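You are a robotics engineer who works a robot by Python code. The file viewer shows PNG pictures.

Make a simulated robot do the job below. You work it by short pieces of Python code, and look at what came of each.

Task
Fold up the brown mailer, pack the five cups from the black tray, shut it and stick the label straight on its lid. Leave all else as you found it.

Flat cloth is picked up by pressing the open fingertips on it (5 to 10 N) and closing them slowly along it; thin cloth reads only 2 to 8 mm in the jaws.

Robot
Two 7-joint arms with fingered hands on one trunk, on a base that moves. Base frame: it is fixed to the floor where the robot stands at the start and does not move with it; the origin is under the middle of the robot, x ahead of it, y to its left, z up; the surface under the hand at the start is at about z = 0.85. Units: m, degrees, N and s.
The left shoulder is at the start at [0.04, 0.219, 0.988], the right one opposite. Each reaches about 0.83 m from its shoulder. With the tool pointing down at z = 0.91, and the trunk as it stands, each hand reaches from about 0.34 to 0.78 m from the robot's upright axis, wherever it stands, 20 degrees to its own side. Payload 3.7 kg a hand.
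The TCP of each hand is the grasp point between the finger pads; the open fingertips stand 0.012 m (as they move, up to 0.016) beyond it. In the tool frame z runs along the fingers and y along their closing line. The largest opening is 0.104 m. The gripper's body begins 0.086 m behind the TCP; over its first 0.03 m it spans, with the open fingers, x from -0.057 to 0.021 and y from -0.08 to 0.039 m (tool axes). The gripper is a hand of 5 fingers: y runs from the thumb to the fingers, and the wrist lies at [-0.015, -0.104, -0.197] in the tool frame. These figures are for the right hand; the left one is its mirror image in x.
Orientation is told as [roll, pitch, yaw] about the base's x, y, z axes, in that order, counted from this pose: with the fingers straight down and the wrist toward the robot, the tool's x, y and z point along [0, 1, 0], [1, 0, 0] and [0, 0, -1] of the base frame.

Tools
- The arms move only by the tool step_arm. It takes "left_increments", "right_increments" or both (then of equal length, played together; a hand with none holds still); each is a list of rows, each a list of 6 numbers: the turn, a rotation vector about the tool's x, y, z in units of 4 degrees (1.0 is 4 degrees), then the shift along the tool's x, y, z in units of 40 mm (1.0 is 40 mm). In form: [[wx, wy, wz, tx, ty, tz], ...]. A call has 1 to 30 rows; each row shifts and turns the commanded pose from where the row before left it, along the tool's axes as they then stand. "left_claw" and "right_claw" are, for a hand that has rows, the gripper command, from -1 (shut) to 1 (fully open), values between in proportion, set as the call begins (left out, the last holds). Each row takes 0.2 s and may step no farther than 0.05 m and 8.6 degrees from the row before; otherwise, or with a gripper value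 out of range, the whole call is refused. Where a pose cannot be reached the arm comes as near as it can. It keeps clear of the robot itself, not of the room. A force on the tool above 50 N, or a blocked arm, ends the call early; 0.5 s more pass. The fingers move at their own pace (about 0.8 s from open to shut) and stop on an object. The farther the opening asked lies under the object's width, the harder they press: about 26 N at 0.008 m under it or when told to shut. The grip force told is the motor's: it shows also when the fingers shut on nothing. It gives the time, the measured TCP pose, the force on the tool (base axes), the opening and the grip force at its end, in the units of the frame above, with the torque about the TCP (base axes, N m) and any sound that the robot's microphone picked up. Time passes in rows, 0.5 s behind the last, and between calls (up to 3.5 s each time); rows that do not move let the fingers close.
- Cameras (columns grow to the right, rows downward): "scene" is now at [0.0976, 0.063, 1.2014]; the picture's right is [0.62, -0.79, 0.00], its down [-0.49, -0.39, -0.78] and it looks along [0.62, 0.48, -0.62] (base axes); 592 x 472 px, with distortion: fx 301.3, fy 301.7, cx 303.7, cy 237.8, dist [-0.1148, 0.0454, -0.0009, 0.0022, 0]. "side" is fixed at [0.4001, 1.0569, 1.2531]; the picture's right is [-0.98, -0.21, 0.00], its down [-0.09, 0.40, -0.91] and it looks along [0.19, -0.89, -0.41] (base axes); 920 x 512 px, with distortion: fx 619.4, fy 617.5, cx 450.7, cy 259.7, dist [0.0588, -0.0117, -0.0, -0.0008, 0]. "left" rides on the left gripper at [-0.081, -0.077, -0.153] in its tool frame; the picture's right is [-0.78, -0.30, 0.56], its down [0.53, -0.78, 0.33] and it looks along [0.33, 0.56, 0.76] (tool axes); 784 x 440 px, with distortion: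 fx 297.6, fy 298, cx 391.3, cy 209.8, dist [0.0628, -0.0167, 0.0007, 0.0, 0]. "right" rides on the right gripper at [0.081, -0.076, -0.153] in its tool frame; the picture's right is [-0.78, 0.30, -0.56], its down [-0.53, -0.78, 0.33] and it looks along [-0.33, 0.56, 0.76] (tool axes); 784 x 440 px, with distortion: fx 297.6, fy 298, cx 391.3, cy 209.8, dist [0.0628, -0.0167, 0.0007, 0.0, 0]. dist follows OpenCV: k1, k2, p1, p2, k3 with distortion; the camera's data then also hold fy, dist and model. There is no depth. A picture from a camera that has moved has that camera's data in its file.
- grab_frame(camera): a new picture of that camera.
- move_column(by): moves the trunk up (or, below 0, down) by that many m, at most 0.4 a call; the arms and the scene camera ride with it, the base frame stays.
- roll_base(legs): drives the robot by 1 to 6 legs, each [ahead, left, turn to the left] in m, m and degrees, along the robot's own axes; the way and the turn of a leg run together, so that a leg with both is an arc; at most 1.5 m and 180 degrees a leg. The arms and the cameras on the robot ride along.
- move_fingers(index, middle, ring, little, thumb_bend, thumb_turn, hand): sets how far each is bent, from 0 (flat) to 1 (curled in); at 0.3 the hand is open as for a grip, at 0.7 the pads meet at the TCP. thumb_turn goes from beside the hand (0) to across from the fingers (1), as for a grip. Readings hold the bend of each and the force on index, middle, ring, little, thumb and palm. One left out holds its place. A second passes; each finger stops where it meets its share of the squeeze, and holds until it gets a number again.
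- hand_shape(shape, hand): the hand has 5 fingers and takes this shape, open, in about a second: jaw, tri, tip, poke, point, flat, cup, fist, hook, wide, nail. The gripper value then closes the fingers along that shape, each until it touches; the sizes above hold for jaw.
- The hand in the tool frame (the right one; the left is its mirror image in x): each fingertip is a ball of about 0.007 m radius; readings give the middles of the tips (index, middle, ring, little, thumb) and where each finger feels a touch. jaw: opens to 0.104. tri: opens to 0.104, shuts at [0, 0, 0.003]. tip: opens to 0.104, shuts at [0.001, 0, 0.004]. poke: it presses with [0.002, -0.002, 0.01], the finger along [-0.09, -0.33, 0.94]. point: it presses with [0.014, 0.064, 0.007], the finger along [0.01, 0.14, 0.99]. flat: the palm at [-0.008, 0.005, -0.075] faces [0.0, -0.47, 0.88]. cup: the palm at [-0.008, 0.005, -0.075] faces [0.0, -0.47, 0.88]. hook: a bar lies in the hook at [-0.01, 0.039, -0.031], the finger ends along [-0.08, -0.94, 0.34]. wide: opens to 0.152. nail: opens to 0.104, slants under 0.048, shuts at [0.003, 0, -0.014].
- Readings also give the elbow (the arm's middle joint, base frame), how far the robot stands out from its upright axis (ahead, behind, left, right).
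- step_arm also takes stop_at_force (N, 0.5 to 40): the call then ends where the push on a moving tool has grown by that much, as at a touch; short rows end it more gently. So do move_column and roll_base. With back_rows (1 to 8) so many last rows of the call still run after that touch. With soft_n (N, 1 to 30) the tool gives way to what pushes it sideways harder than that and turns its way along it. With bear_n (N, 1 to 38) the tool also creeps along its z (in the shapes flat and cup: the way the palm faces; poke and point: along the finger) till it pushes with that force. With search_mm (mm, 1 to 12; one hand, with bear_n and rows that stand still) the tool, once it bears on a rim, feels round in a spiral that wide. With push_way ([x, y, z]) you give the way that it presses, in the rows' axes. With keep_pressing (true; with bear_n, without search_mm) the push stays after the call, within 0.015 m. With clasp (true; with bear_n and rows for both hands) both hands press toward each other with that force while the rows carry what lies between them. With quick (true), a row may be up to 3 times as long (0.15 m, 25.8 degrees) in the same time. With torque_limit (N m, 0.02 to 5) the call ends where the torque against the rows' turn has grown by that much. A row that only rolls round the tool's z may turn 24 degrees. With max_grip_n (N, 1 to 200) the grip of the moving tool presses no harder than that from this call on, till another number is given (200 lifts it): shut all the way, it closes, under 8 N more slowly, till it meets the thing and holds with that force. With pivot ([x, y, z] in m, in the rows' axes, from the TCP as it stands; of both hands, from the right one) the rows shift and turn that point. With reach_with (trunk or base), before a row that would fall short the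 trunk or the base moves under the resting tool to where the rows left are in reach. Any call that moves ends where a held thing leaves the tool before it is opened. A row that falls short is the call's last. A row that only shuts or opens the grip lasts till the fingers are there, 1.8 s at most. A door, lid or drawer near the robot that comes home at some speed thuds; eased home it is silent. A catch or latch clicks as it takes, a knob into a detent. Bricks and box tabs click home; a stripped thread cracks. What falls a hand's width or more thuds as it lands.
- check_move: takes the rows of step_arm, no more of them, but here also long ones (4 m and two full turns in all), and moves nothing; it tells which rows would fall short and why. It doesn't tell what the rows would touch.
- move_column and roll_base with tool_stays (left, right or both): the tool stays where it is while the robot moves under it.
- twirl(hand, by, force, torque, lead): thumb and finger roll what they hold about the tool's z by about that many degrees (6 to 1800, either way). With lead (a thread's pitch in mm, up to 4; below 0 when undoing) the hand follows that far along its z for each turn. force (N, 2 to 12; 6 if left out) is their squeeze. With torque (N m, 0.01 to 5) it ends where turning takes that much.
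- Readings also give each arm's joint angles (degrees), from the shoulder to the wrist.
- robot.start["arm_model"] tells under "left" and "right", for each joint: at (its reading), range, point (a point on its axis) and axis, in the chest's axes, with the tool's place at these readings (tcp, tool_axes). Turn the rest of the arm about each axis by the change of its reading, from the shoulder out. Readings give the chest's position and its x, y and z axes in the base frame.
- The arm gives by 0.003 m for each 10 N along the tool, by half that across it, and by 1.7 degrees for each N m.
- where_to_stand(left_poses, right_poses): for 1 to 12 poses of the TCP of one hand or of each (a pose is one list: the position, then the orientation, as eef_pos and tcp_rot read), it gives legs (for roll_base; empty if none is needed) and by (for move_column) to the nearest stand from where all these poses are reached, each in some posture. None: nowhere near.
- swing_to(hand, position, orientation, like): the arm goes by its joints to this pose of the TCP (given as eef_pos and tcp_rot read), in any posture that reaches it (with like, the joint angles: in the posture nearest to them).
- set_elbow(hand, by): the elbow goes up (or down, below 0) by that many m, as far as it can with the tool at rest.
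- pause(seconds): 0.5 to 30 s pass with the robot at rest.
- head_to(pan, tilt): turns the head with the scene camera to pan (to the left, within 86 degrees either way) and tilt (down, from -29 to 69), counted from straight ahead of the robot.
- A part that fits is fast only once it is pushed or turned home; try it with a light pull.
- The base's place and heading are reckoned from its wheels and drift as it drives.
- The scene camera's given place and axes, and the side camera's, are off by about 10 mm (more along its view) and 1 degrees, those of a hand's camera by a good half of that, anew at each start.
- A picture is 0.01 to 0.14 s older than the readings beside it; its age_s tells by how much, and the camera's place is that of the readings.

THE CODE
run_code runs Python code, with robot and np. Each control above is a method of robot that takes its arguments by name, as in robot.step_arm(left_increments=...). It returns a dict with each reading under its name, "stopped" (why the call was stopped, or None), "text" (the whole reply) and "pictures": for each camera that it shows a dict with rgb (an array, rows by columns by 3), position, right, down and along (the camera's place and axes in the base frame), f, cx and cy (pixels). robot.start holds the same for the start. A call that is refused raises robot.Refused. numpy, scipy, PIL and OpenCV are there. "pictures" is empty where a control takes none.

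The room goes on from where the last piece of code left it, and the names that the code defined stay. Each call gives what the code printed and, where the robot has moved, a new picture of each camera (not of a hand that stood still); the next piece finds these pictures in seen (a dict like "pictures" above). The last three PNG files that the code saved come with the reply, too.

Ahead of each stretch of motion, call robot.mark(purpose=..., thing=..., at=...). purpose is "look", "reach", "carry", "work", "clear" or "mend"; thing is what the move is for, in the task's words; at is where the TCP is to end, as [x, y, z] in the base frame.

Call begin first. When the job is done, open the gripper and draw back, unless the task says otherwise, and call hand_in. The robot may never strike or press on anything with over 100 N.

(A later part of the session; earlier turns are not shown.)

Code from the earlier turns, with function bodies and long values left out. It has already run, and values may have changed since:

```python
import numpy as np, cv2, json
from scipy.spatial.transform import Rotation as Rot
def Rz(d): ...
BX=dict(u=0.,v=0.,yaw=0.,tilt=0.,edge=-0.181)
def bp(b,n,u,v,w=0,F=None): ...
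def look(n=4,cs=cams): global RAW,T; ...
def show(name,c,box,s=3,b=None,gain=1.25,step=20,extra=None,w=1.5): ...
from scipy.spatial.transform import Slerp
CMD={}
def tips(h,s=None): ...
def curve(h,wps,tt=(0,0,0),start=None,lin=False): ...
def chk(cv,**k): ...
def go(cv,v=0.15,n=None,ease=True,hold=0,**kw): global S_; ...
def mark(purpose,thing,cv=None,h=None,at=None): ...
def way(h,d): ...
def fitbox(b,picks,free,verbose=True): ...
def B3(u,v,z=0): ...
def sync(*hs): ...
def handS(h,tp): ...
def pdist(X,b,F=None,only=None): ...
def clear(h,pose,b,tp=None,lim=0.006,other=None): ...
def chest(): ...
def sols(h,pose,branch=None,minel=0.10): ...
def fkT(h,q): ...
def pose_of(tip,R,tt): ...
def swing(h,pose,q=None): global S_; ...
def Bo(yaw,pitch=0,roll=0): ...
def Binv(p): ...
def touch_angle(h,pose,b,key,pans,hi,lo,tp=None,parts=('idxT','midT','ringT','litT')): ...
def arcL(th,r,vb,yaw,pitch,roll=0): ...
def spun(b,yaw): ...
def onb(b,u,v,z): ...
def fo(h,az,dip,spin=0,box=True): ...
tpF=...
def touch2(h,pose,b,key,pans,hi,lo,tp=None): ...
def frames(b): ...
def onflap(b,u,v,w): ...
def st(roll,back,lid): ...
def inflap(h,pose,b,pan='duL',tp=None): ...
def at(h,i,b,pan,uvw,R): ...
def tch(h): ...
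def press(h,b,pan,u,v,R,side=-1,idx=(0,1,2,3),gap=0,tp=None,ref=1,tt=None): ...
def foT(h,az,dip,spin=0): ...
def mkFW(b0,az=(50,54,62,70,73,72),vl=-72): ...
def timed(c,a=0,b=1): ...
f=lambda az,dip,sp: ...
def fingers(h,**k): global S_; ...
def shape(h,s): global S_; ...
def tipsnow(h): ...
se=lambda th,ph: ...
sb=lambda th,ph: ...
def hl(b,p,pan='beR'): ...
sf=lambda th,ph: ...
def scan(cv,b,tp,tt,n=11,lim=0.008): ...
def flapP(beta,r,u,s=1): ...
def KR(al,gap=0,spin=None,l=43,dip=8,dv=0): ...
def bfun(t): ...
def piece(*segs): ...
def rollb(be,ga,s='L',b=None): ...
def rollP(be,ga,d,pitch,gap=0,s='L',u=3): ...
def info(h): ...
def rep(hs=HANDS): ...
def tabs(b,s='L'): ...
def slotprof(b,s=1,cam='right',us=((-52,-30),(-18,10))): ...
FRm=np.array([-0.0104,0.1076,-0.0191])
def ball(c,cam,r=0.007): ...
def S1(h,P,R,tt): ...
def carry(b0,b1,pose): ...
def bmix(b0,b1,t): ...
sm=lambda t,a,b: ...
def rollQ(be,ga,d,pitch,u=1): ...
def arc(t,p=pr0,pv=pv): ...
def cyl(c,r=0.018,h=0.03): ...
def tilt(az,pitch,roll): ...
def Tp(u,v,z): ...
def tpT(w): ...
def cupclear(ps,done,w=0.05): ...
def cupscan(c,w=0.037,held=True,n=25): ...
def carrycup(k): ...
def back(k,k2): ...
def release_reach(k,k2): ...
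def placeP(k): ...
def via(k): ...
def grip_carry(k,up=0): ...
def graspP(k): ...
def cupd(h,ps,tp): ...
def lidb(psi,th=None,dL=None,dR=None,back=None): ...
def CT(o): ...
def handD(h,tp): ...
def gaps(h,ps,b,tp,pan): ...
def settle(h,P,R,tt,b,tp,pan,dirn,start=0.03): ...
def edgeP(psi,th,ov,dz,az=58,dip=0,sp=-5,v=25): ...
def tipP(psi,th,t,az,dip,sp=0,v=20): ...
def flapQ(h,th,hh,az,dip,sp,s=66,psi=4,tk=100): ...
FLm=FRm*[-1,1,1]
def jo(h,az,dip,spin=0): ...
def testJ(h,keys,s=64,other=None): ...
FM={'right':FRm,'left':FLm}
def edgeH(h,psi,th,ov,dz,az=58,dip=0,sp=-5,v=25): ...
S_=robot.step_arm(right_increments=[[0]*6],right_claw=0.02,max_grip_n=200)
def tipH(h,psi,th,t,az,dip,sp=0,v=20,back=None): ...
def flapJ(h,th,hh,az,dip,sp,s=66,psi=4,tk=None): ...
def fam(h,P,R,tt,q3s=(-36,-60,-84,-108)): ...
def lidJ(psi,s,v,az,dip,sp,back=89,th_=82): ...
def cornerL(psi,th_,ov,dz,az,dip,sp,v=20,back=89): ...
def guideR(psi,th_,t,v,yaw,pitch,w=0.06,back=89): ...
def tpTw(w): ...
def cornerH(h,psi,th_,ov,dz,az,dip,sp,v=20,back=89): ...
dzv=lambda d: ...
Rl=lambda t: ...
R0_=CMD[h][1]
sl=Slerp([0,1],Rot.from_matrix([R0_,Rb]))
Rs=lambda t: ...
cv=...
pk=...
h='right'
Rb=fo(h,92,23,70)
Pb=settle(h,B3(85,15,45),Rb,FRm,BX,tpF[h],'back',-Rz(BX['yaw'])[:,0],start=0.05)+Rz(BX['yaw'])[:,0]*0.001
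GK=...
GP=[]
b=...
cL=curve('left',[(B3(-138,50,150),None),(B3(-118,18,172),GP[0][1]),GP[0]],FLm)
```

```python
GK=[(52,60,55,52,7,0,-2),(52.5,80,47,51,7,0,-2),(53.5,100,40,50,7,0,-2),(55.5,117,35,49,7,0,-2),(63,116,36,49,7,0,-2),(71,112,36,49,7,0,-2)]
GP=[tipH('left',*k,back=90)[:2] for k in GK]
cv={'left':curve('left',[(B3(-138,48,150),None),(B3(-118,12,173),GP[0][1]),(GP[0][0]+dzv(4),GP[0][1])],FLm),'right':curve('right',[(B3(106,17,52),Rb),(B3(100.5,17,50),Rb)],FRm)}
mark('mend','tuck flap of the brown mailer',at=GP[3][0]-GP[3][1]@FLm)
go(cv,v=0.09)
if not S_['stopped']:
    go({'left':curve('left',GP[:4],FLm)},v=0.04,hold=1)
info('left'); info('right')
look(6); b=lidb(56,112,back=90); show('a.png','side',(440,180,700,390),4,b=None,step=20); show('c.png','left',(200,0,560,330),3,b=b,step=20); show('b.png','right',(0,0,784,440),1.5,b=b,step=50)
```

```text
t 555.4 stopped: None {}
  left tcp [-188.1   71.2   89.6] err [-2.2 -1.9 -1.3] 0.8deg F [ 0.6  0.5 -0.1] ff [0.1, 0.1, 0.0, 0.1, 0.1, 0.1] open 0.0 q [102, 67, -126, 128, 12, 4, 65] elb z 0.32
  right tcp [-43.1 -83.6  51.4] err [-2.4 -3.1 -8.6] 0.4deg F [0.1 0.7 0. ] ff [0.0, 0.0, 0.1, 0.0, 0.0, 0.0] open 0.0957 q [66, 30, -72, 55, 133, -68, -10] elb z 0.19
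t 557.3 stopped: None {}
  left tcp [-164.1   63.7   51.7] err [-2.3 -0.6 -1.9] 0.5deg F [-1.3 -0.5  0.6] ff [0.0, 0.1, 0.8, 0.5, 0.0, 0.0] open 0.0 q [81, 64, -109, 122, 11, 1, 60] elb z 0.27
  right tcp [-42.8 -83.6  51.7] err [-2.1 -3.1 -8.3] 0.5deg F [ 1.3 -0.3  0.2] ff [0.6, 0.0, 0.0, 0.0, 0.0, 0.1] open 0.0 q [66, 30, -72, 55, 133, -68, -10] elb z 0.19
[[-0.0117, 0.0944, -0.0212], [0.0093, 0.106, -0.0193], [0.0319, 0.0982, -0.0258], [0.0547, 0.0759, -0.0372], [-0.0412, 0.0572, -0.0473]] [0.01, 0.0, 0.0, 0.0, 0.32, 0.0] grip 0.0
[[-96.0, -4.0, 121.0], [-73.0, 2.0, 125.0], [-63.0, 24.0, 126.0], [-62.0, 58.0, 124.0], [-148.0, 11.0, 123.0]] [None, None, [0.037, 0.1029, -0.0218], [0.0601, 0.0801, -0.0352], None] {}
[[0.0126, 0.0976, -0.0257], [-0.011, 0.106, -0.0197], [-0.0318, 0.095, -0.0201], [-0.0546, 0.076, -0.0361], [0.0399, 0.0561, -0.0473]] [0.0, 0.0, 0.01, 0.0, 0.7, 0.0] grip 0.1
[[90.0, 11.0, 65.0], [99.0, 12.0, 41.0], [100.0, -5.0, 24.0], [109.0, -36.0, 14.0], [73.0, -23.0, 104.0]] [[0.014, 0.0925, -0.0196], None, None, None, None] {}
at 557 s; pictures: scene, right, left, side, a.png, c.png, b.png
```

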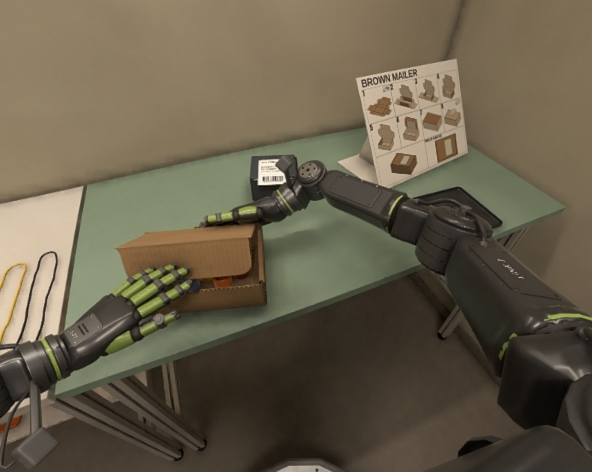

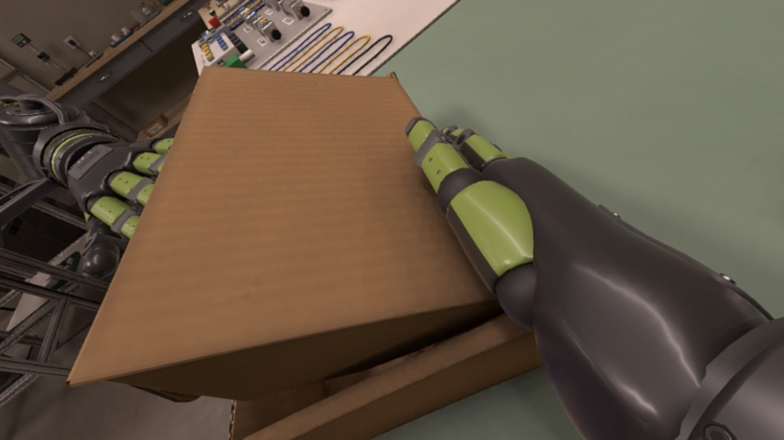

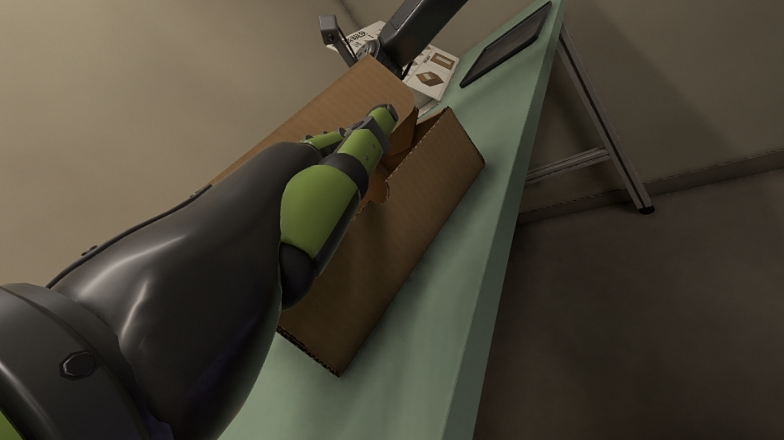

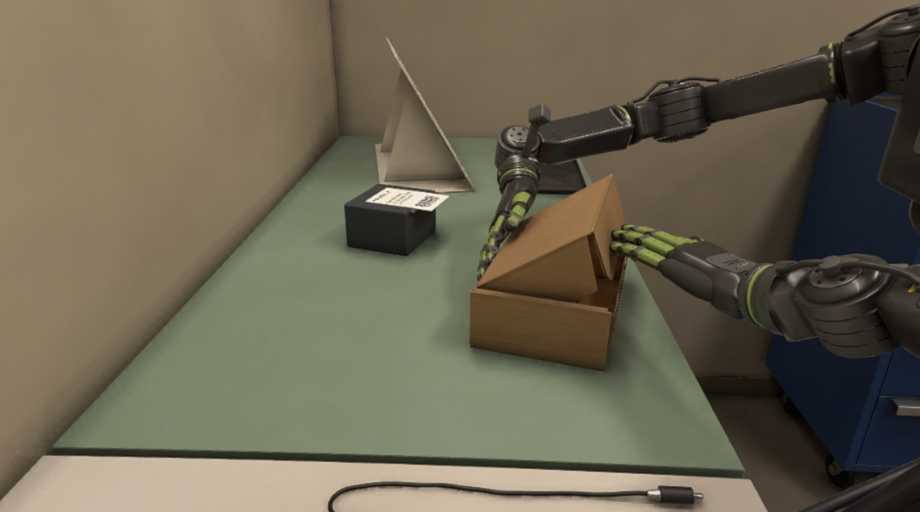

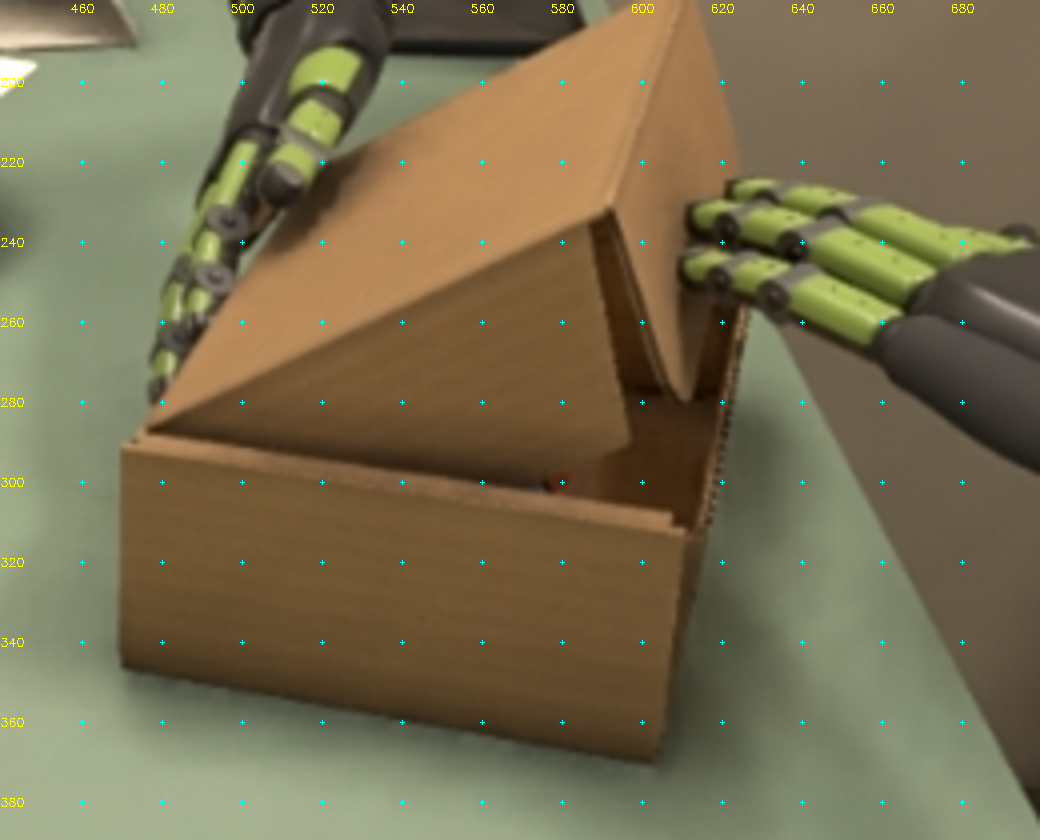

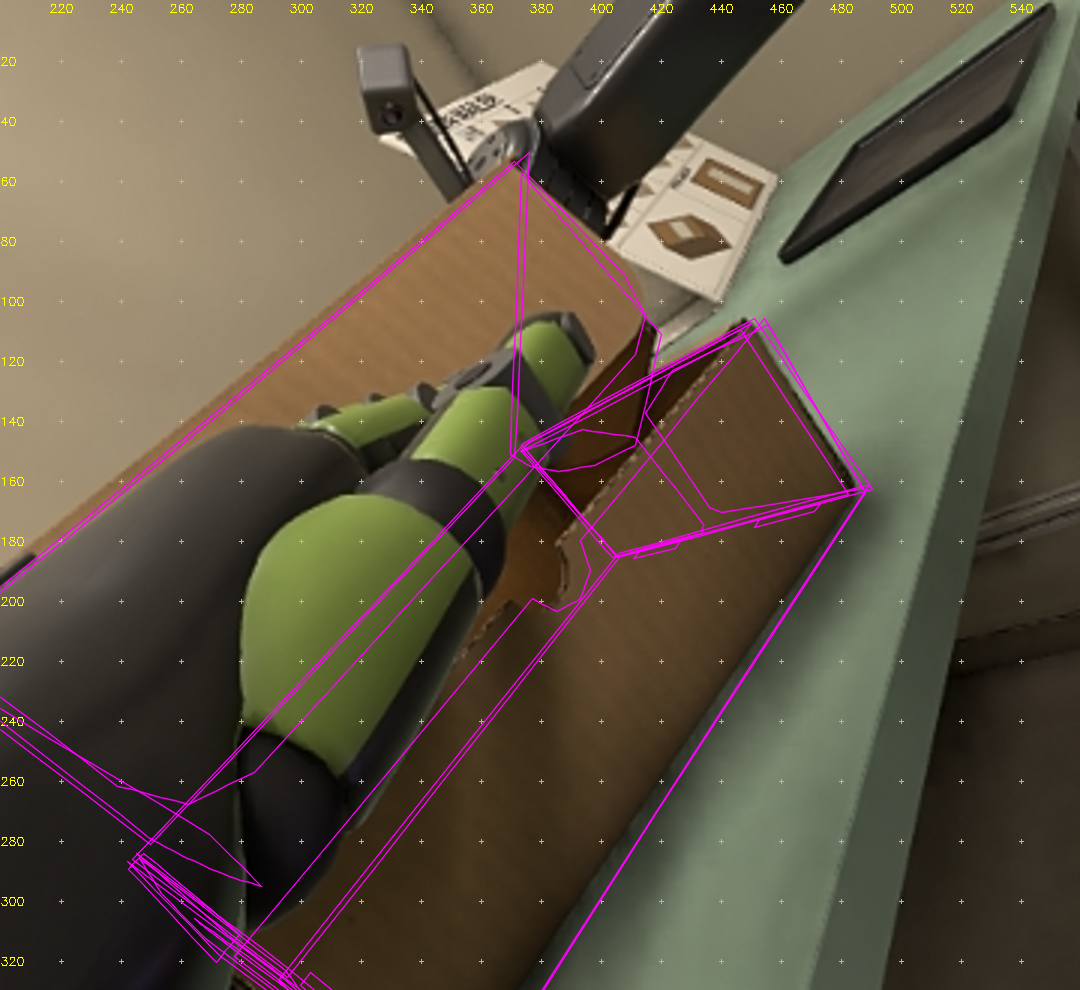

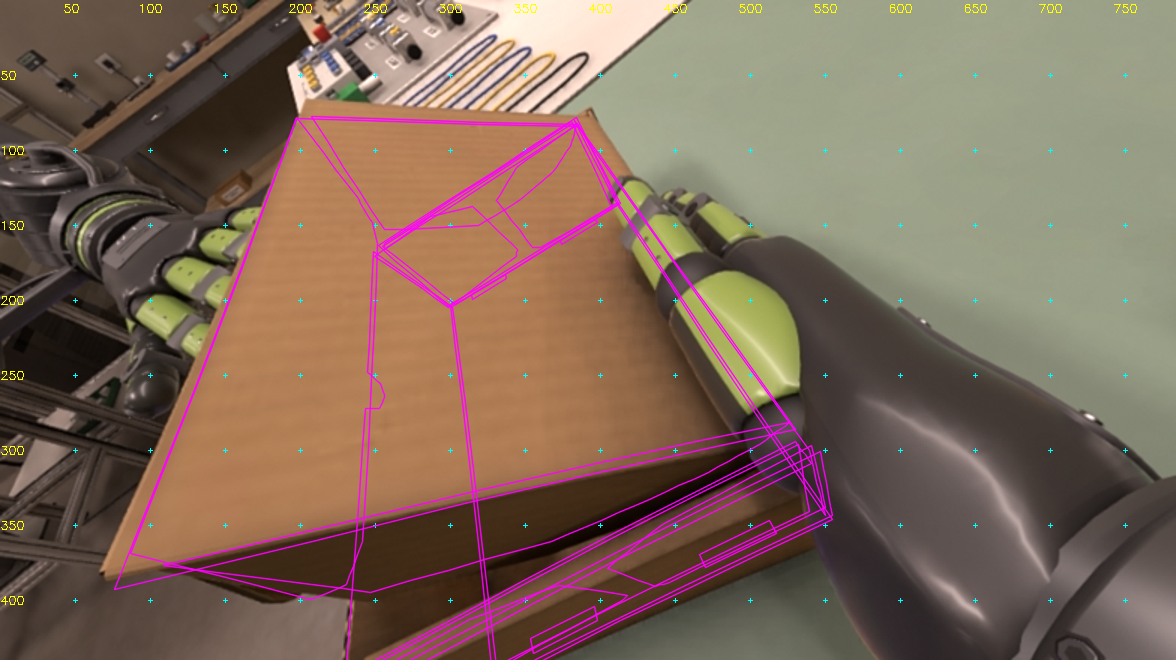

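```python
b=lidb(57,104,back=90); b['yaw']=-15
pk=[('side','tuck',302,106,-1.5,(592,231)),('side','outL',-78,120.7,-1.5,(604,370)),('side','outL',78,120.7,-1.5,(469.5,346)),('side','outL',78,194.7,-1.5,(469.5,290.5)),('side','front',-150,118,0,(615.5,311.5)),('side','tuck',369,90,0,(610.5,280)),('side','duL',272,175,0,(597,290)),('right','lid',302,111,-1.5,(204,67)),('right','lid',302,-111,0,(69,382)),('right','outL',78,194.7,-1.5,(394,72)),('left','outR',-78,-120.7,-1.5,(485,163)),('left','outL',-78,120.7,-1.5,(339,377)),('left','front',-150,-118,0,(449,107)),('left','tuck',302,-106,-1.5,(369,54))]
fitbox(b,pk,['u','v','yaw','lid','tuck','front','back'])
print('psi',b['lid']+b['back']-90); BX.update(b)
print('tip',np.round(Binv(bp(b,'tuck',370,0,-1.5)),1),'wall',np.round(Binv(bp(b,'front',-150,50,1.5)),1))
print(np.round(Binv(tips('left'))).tolist(),np.round(Binv(tips('right'))).tolist())
print({a:(float(v[0]),v[1][0]-302,v[1][1]) for a,v in gaps('left',CMD['left'],b,tpF['left'],'tuck')[1].items()},np.round(Binv(CMD['left'][0]+CMD['left'][1]@FLm),1))
for k in [(60,117,36,47,7,0,2),(65,116,37,47,7,0,2),(70,113,37,47,7,0,2)]:
    P,R,b=tipH('left',*k,back=90); ps=(P-R@FLm,R)
    print(k[:2],np.round(Binv(P)).astype(int).tolist(),{a:(float(v[0]),v[1][0]-302,v[1][1]) for a,v in gaps('left',ps,b,tpF['left'],'tuck')[1].items() if v[0]<5},{a:c for a,c in clear('left',ps,b,tpF['left'],lim=0.015).items() if not a.endswith('tuck')},'tip',np.round(Binv(bp(b,'tuck',370,0,-1.5))).tolist())
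```

```text
{'u': -0.0412, 'v': -0.021, 'yaw': -15.4713, 'lid': 52.6697, 'tuck': 104.3759, 'front': 85.0502, 'back': 92.7834} [ 2.  -1.7 -1.4 -0.1 -0.5 -0.5  0.1  0.1 -0.8  0.5 -0.   0.   0.5 -0.9
 -0.6 -1.2  1.3  0.2 -0.1 -1.1  3.8  0.2  1.6  3.1  2.7  1.2  0.9 -3.1]
psi 55.45303800864093
tip [-75.5  -0.   97.2] wall [-81.8  50.   74.2]
[[-103.0, -8.0, 121.0], [-80.0, -2.0, 125.0], [-70.0, 21.0, 126.0], [-71.0, 55.0, 124.0], [-155.0, 5.0, 123.0]] [[83.0, 14.0, 65.0], [92.0, 15.0, 41.0], [94.0, -1.0, 24.0], [104.0, -32.0, 14.0], [67.0, -21.0, 104.0]]
{'ring': (-4.2, 38, 23), 'lit': (-2.4, 39, 57), 'mid': (5.7, 39, 1)} [-76.7  -1.1 128.2]
(60, 117) [-73, -2, 115] {'ring': (-0.0, 37, 22), 'lit': (1.8, 38, 56)} {} tip [-59.0, 0.0, 83.0]
(65, 116) [-76, -2, 102] {'ring': (0.0, 39, 22), 'lit': (1.8, 39, 56)} {} tip [-60.0, -0.0, 71.0]
(70, 113) [-80, -2, 89] {'ring': (-0.0, 39, 22), 'lit': (1.8, 39, 56)} {'midT/front': 10, 'ring/front': 12, 'ringT/front': 8, 'lit/front': 13, 'litT/front': 7} tip [-63.0, -0.0, 59.0]
at 557 s; pictures: none, as the robot has not moved
```

```python
GP=[tipH('left',*k,back=92)[:2] for k in [(57.5,116,37,48,7,0,1),(61,118,37,47,7,0,2),(65,117,37,47,7,0,2)]]
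cv={'left':curve('left',GP,FLm)}
mark('mend','tuck flap of the brown mailer',cv,'left')
go(cv,v=0.03,hold=1); info('left'); info('right')
look(6); b=lidb(65,110,back=92); show('a.png','side',(440,180,700,390),4,b=None,step=20); show('c.png','left',(200,0,560,380),3,b=b,step=20)
```

```text
t 559.0 stopped: None {}
  left tcp [-166.9   63.2   24. ] err [-3.7 -0.8 -2.6] 0.6deg F [-1.  -0.2  0.8] ff [0.1, 0.1, 1.4, 0.0, 0.0, 0.0] open 0.0 q [73, 64, -105, 120, 10, 2, 57] elb z 0.25
  right tcp [-42.7 -83.5  51.6] err [-1.9 -3.  -8.4] 0.6deg F [ 0.6 -0.5 -1.1] ff [1.2, 0.1, 0.0, 0.1, 0.0, 0.0] open 0.0963 q [66, 30, -72, 55, 133, -68, -10] elb z 0.19
[[-0.0117, 0.0944, -0.0212], [0.0093, 0.106, -0.0193], [0.0328, 0.0972, -0.0239], [0.0543, 0.0755, -0.0355], [-0.0412, 0.0572, -0.0473]] [0.01, 0.0, 0.0, 0.0, 0.32, 0.0] grip 0.1
[[-106.0, -10.0, 93.0], [-83.0, -4.0, 97.0], [-73.0, 19.0, 96.0], [-73.0, 52.0, 94.0], [-158.0, 3.0, 95.0]] [None, None, [0.0372, 0.1051, -0.0229], None, None] {}
[[0.0124, 0.0966, -0.0256], [-0.011, 0.106, -0.0197], [-0.0318, 0.095, -0.0201], [-0.0546, 0.076, -0.0361], [0.0399, 0.0561, -0.0473]] [0.0, 0.0, 0.01, 0.0, 0.7, 0.0] grip 0.1
[[83.0, 13.0, 64.0], [92.0, 15.0, 40.0], [94.0, -1.0, 24.0], [104.0, -32.0, 14.0], [67.0, -20.0, 103.0]] [[0.0141, 0.0939, -0.0209], None, None, None, None] {}
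at 559 s; pictures: scene, right, left, side, a.png, c.png
```

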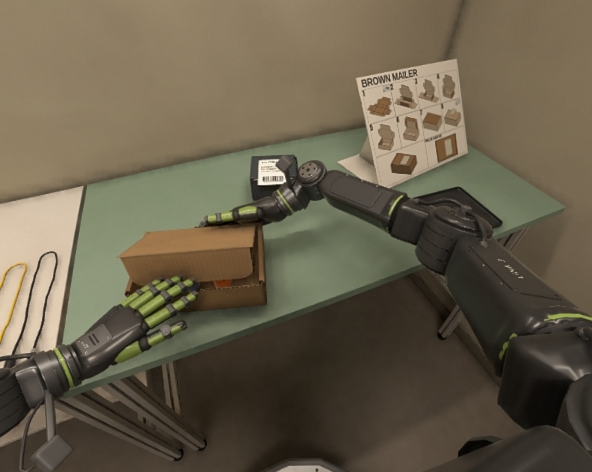

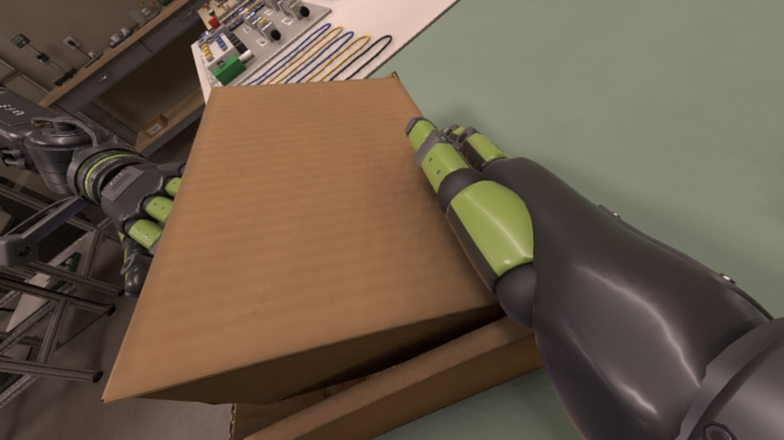

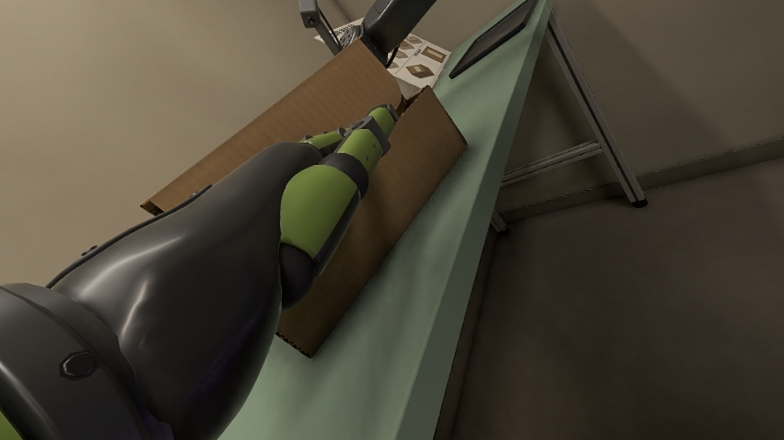

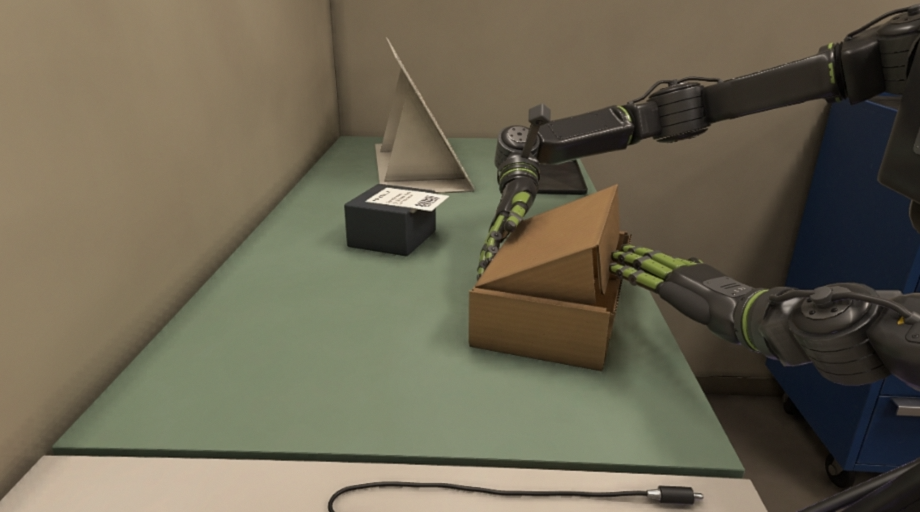

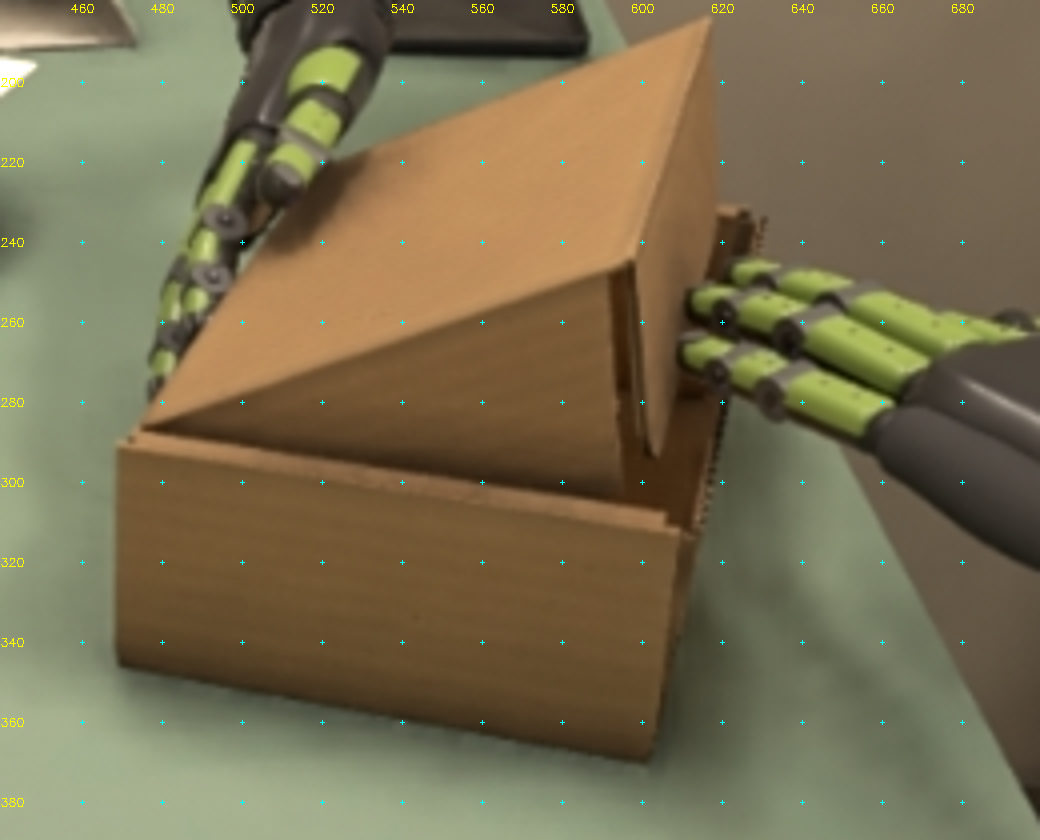

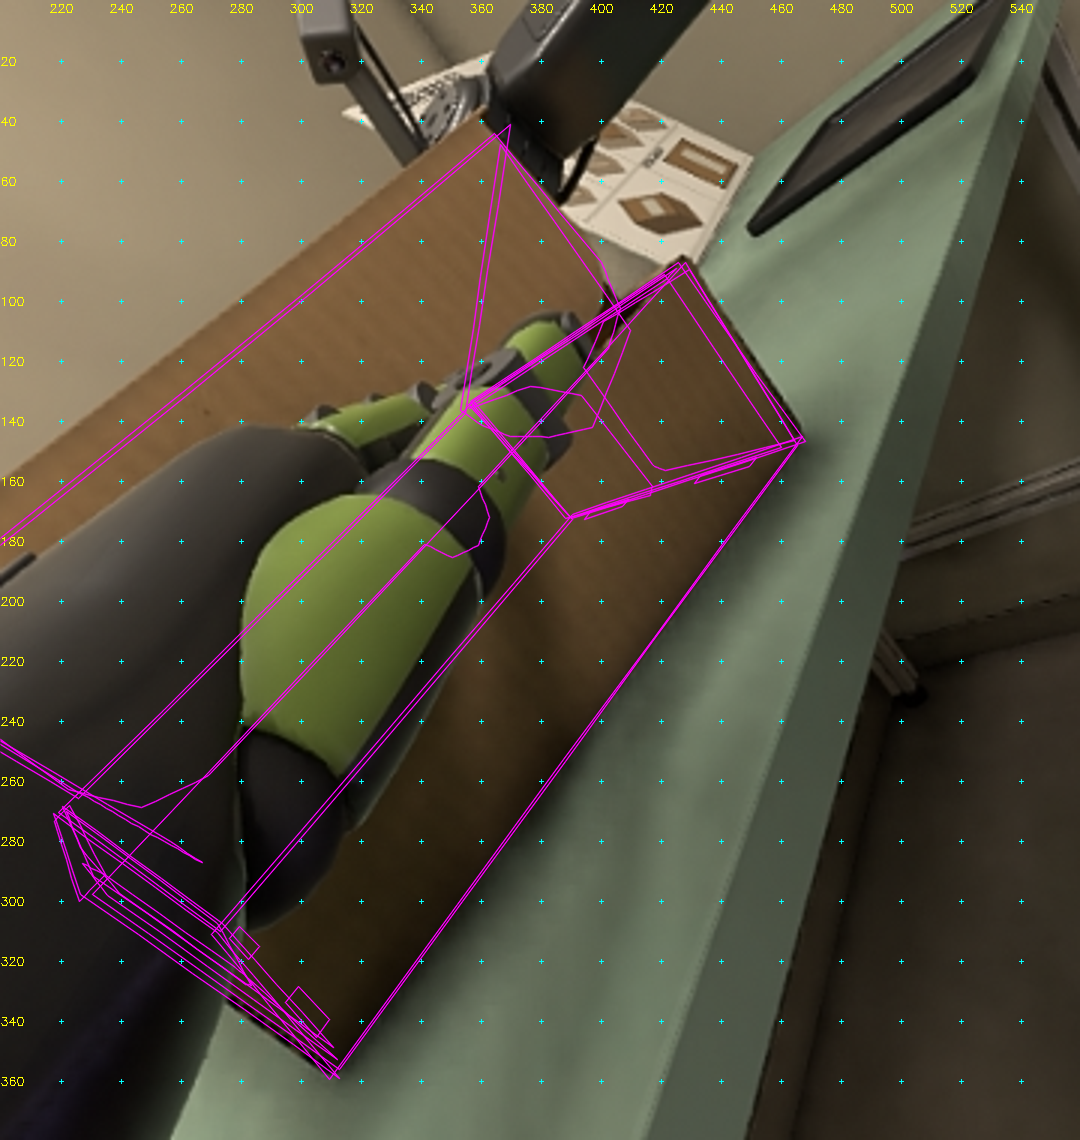

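```python
b=lidb(62,110,back=92.5)
pk=[('side','tuck',302,106,-1.5,(598,244)),('side','tuck',302,-106,-1.5,(617,184)),('side','outL',-78,120.7,-1.5,(602.5,370)),('side','outL',78,120.7,-1.5,(469,345.5)),('side','outL',78,194.7,-1.5,(469,290)),('side','front',-150,118,0,(613.5,311.5)),('side','tuck',369,90,0,(603.5,293.5)),('right','lid',302,111,-1.5,(212,87)),('right','lid',302,-111,0,(104,400)),('right','outL',78,194.7,-1.5,(395,72)),('left','outR',-78,-120.7,-1.5,(467,145)),('left','outL',-78,120.7,-1.5,(311,358)),('left','front',-150,-118,0,(428,86))]
fitbox(b,pk,['u','v','yaw','lid','tuck','front','back'])
print('psi',b['lid']+b['back']-90); BX.update(b)
print('tip',np.round(Binv(bp(b,'tuck',370,0,-1.5)),1),'wall',np.round(Binv(bp(b,'front',-150,50,1.5)),1))
sync('right'); h='right'; tpR=np.array(S_['right_fingertips']); IT=tpR[0]; Pi=CMD[h][0]+CMD[h][1]@IT; print('index',np.round(Binv(Pi),1))
print('now',clear(h,CMD[h],BX,tpR,lim=0.012))
for az in (90,80,70):
  for dip in (23,32,40):
    for sp in (55,40,25):
        R=fo(h,az,dip,sp); ps=(Pi+dzv(3)-R@IT,R)
        N,X,r=handS(h,tpR); Xw=ps[0]+X@ps[1].T; k=np.array([not n.startswith('idx') for n in N]); out=None
        for a in np.arange(55,95,1.):
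            c=lidb(a,105); d=pdist(Xw,c,only=['lid'])['lid']-r; Rr,t=frames(c)['lid']; w=((Xw-t)@Rr)
            ins=(w[:,2]>0)&(w[:,0]>0.155)&(abs(w[:,1])<0.111); d[ins]=-1; d[~k]=1
            if d.min()>0: break
            i=d.argmin(); out=(a,N[i],int(w[i,0]*1e3-151),int(w[i,1]*1e3))
        print(az,dip,sp,out,{a:c for a,c in clear(h,ps,lidb(75,100),tpR,lim=0.004).items()})
```

```text
{'u': -0.0407, 'v': -0.0219, 'yaw': -15.4815, 'lid': 59.1918, 'tuck': 109.5861, 'front': 85.5751, 'back': 92.1711} [ 1.3 -2.3  0.9 -0.1 -0.5 -0.6 -0.5 -0.5  0.1  0.2 -0.1 -0.1 -0.  -1.3
 -0.7 -0.8  1.1  0.6 -0.4 -1.2  2.  -0.3 -0.8  3.6  0.5  0.7]
psi 61.36290228681136
tip [-70.2   0.   80.4] wall [-81.1  50.   74.2]
index [82.  13.7 64.5]
now {'idx/back': 6, 'idxT/back': -2, 'mid/back': 10, 'midT/back': 6, 'palm/back': 5, 'ringT/back': 7, 'idx/lid': 6, 'idxT/lid': 4, 'mid/lid': 10, 'palm/lid': 6, 'thb/lid': 3, 'thbT/lid': 7, 'palm/beR': 5, 'palm/duR': 7, 'thb/duR': 8, 'palm/outR': 1, 'palm/topR': 5, 'palm/inR': 5, 'litT/table': 6}
90 23 55 (np.float64(69.0), 'thb', 27, -76) {'idxT/back': -2, 'idxT/lid': 2, 'thb/lid': 3, 'palm/outR': 3}
90 23 40 (np.float64(82.0), 'thb', 19, -79) {'idx/back': 4, 'idxT/back': -2, 'idx/lid': 4, 'idxT/lid': 1, 'thb/lid': -3, 'thbT/lid': 0}
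90 23 25 (np.float64(94.0), 'thb', 12, -81) {'idx/back': 3, 'idxT/back': -2, 'thb/back': 3, 'idx/lid': 3, 'idxT/lid': 0, 'thb/lid': -7, 'thbT/lid': -7, 'thb/duR': 2, 'thb/topR': 4, 'thb/inR': 4}
90 32 55 None {'idxT/back': -2, 'idxT/lid': 2}
90 32 40 (np.float64(59.0), 'thb', 30, -40) {'idxT/back': -2, 'idxT/lid': 1}
90 32 25 (np.float64(69.0), 'thb', 25, -44) {'idx/back': 3, 'idxT/back': -2, 'idx/lid': 3, 'idxT/lid': 0, 'thb/lid': 2, 'thbT/lid': 2}
90 40 55 None {'idxT/back': -2, 'idxT/lid': 1}
90 40 40 None {'idxT/back': -2, 'idxT/lid': 1}
90 40 25 (np.float64(59.0), 'thbT', 30, -18) {'idxT/back': -2, 'idxT/lid': 0}
80 23 55 (np.float64(94.0), 'palm', -5, -103) {'idx/back': 2, 'idxT/back': -2, 'mid/back': -1, 'palm/back': -9, 'ring/back': 3, 'idx/lid': 2, 'idxT/lid': 1, 'mid/lid': -1, 'palm/lid': -9, 'ring/lid': 4, 'thb/lid': -1, 'thbT/lid': 4, 'palm/beR': -7, 'palm/duR': -6, 'palm/outR': -10, 'palm/topR': -9, 'palm/inR': -8}
80 23 40 (np.float64(94.0), 'palm', -8, -117) {'idx/back': 2, 'idxT/back': -2, 'palm/back': -2, 'idx/lid': 2, 'idxT/lid': 0, 'palm/lid': -1, 'thb/lid': -7, 'thbT/lid': -3, 'palm/beR': 0, 'palm/duR': 0, 'thb/duR': 0, 'palm/outR': -4, 'palm/topR': -2, 'palm/inR': -2}
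80 23 25 (np.float64(94.0), 'thb', 28, -76) {'idx/back': 1, 'idxT/back': -2, 'idx/lid': 1, 'idxT/lid': -1, 'thb/lid': -11, 'thbT/lid': -9, 'thb/duR': -3}
80 32 55 (np.float64(94.0), 'palm', -9, -114) {'idx/back': 3, 'idxT/back': -2, 'palm/back': -2, 'idx/lid': 3, 'idxT/lid': 0, 'palm/lid': -1, 'palm/beR': 0, 'palm/duR': 0, 'palm/outR': -2, 'palm/topR': -2, 'palm/inR': -2}
80 32 40 (np.float64(65.0), 'thb', 37, -34) {'idx/back': 3, 'idxT/back': -2, 'idx/lid': 3, 'idxT/lid': 0}
80 32 25 (np.float64(75.0), 'thb', 33, -38) {'idx/back': 2, 'idxT/back': -2, 'idx/lid': 2, 'idxT/lid': -1, 'thb/lid': 0, 'thbT/lid': 0}
80 40 55 None {'idxT/back': -2, 'idxT/lid': 1}
80 40 40 (np.float64(56.0), 'thb', 42, -29) {'idx/back': 4, 'idxT/back': -2, 'idx/lid': 4, 'idxT/lid': 0}
80 40 25 (np.float64(64.0), 'thbT', 34, -13) {'idx/back': 3, 'idxT/back': -2, 'idx/lid': 3, 'idxT/lid': -1}
70 23 55 (np.float64(94.0), 'palm', 5, -87) {'idx/back': 0, 'idxT/back': -2, 'mid/back': -7, 'palm/back': -9, 'ring/back': -10, 'lit/back': -9, 'idx/lid': 0, 'idxT/lid': -1, 'palm/lid': -15, 'mid/lid': -7, 'ring/lid': -6, 'thb/lid': -5, 'thbT/lid': 2, 'palm/beR': -12, 'palm/duR': -13, 'thb/duR': -2, 'palm/outR': -13, 'palm/topR': -12, 'palm/inR': -16}
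70 23 40 (np.float64(94.0), 'palm', 1, -115) {'idx/back': -1, 'idxT/back': -2, 'mid/back': -2, 'palm/back': -15, 'ring/back': -5, 'lit/back': -1, 'idx/lid': -1, 'idxT/lid': -1, 'palm/lid': -11, 'mid/lid': -2, 'ring/lid': -5, 'lit/lid': 4, 'thb/lid': -11, 'thbT/lid': -5, 'palm/beR': -13, 'palm/duR': -11, 'thb/duR': -5, 'palm/outR': -10, 'palm/topR': -14, 'palm/inR': -15}
70 23 25 (np.float64(94.0), 'palm', -10, -114) {'idx/back': -1, 'idxT/back': -2, 'mid/back': 3, 'palm/back': -3, 'idx/lid': -1, 'idxT/lid': -2, 'palm/lid': -2, 'mid/lid': 3, 'thb/lid': -14, 'thbT/lid': -9, 'palm/beR': -1, 'palm/duR': -1, 'thb/duR': -5, 'palm/outR': -4, 'palm/topR': -3, 'palm/inR': -3}
70 32 55 (np.float64(94.0), 'palm', 5, -102) {'idx/back': 1, 'idxT/back': -2, 'mid/back': 0, 'ring/back': -6, 'palm/back': -9, 'lit/back': -9, 'idx/lid': 1, 'idxT/lid': -1, 'mid/lid': 0, 'ring/lid': -6, 'palm/lid': -13, 'lit/lid': -9, 'palm/beR': 0, 'palm/duR': -8, 'palm/outR': -2, 'palm/topR': -5, 'palm/inR': -5}
70 32 40 (np.float64(94.0), 'palm', -8, -102) {'idx/back': 1, 'idxT/back': -2, 'lit/back': 1, 'palm/back': -1, 'idx/lid': 1, 'idxT/lid': -1, 'lit/lid': 1, 'palm/lid': -1, 'thb/lid': 4, 'thbT/lid': 4, 'palm/duR': 1, 'palm/outR': 3, 'palm/topR': 2, 'palm/inR': 2}
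70 32 25 (np.float64(78.0), 'thb', 41, -31) {'idx/back': 1, 'idxT/back': -2, 'idx/lid': 1, 'idxT/lid': -2, 'thb/lid': -2, 'thbT/lid': -2}
70 40 55 (np.float64(94.0), 'lit', -5, -85) {'idx/back': 2, 'idxT/back': -2, 'ring/back': 0, 'lit/back': -4, 'idx/lid': 2, 'idxT/lid': 0, 'ring/lid': 0, 'lit/lid': -4, 'palm/lid': 2}
70 40 40 (np.float64(60.0), 'thb', 47, -22) {'idx/back': 2, 'idxT/back': -2, 'idx/lid': 2, 'idxT/lid': -1}
70 40 25 (np.float64(67.0), 'thb', 43, -27) {'idx/back': 2, 'idxT/back': -2, 'idx/lid': 2, 'idxT/lid': -2}
at 559 s; pictures: none, as the robot has not moved
```

```python
h='right'
def thumbpsi(ps):
    N,X,r=handS(h,tpR); Xw=ps[0]+X@ps[1].T; k=np.array([not n.startswith('idx') for n in N]); out=None
    for a in np.arange(55,95,1.):
        c=lidb(a,105); d=pdist(Xw,c,only=['lid'])['lid']-r; Rr,t=frames(c)['lid']; w=((Xw-t)@Rr)
        d[(w[:,2]>0)&(w[:,0]>0.155)&(abs(w[:,1])<0.111)]=-1; d[~k]=1
        if d.min()>0: break
        i=d.argmin(); out=(a,N[i],int(w[i,0]*1e3-151),int(w[i,1]*1e3))
    return out
cR=curve(h,[(Pi+dzv(2),fo(h,86,30,50)),(Pi+dzv(3),fo(h,79,32,27))],IT)
for t in np.linspace(0,1,9):
    ps=cR[0](t); print(round(t,2),thumbpsi(ps),{a:c for a,c in clear(h,ps,lidb(75,100),tpR,lim=0.003).items() if not a.startswith('idx')},round(sols(h,ps,False)[0][0]))
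pl=CMD['left'][0]+CMD['left'][1]@FLm
cL=curve('left',[(pl+Rz(BX['yaw'])@[-0.001,0,-0.009],None)],FLm)
cv={h:cR,'left':timed(cL,0.55,1)}
r=chk(cv,n=12)
if 'every row' in r['text']:
    mark('mend','lid of the brown mailer',cv,'right')
    go(cv,n=12,hold=1); info('left'); info('right')
    look(6); b=lidb(70,105,back=92); show('a.png','side',(440,180,700,390),4,b=None,step=20); show('c.png','left',(200,0,560,380),3,b=b,step=20)
```

```text
0.0 None {'palm/outR': 1} 42
0.12 (np.float64(55.0), 'thb', 31, -74) {'palm/outR': 3} 45
0.25 (np.float64(57.0), 'thb', 33, -73) {} 48
0.38 (np.float64(58.0), 'thb', 35, -72) {} 50
0.5 (np.float64(60.0), 'thb', 37, -71) {} 53
0.62 (np.float64(63.0), 'thb', 34, -36) {} 56
0.75 (np.float64(67.0), 'thb', 34, -36) {} 57
0.88 (np.float64(70.0), 'thb', 34, -37) {'thb/lid': 3, 'thbT/lid': 3} 58
1.0 (np.float64(74.0), 'thb', 34, -37) {'thb/lid': 0, 'thbT/lid': 0} 59
rows 12 every row is in reach
left fingertips at the last pose, as now bent (base frame): [[0.319, 0.319, 0.933], [0.343, 0.322, 0.938], [0.356, 0.343, 0.937], [0.359, 0.376, 0.936], [0.268, 0.337, 0.935]]
right fingertips at the last pose, as now bent (base frame): [[0.509, 0.319, 0.92], [0.531, 0.316, 0.906], [0.541, 0.297, 0.897], [0.552, 0.265, 0.902], [0.47, 0.293, 0.946]]
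t 562.1 stopped: None {}
  left tcp [-168.4   63.7   16.1] err [-4.2 -0.5 -1.5] 0.7deg F [-1.9  0.3 -0.2] ff [0.0, 0.0, 0.9, 0.0, 0.1, 0.1] open 0.0 q [70, 63, -103, 119, 9, 2, 56] elb z 0.24
  right tcp [-19.5 -98.4  35.4] err [2.1 1.4 4. ] 0.3deg F [0.8 0.5 3.3] ff [0.0, 0.1, 0.1, 0.0, 2.7, 0.0] open 0.0003 q [73, 37, -81, 76, 110, -48, -14] elb z 0.23
[[-0.0117, 0.0944, -0.0212], [0.0093, 0.106, -0.0193], [0.0335, 0.1022, -0.03], [0.0543, 0.0755, -0.0355], [-0.0412, 0.0572, -0.0473]] [0.01, 0.0, 0.0, 0.0, 0.32, 0.0] grip 0.0
[[-108.0, -9.0, 85.0], [-85.0, -3.0, 89.0], [-73.0, 20.0, 96.0], [-75.0, 53.0, 86.0], [-160.0, 4.0, 87.0]] [None, None, [0.0374, 0.1086, -0.0289], None, None] {}
[[0.012, 0.0963, -0.0251], [-0.011, 0.106, -0.0197], [-0.0318, 0.095, -0.0201], [-0.0546, 0.076, -0.0361], [0.04, 0.0575, -0.0483]] [0.0, 0.0, 0.01, 0.0, 0.32, 0.0] grip 0.0
[[84.0, 15.0, 71.0], [105.0, 16.0, 58.0], [118.0, -2.0, 49.0], [133.0, -32.0, 54.0], [49.0, -13.0, 100.0]] [None, None, None, None, [0.0452, 0.0572, -0.0402]] {}
at 562 s; pictures: scene, right, left, side, a.png, c.png
```

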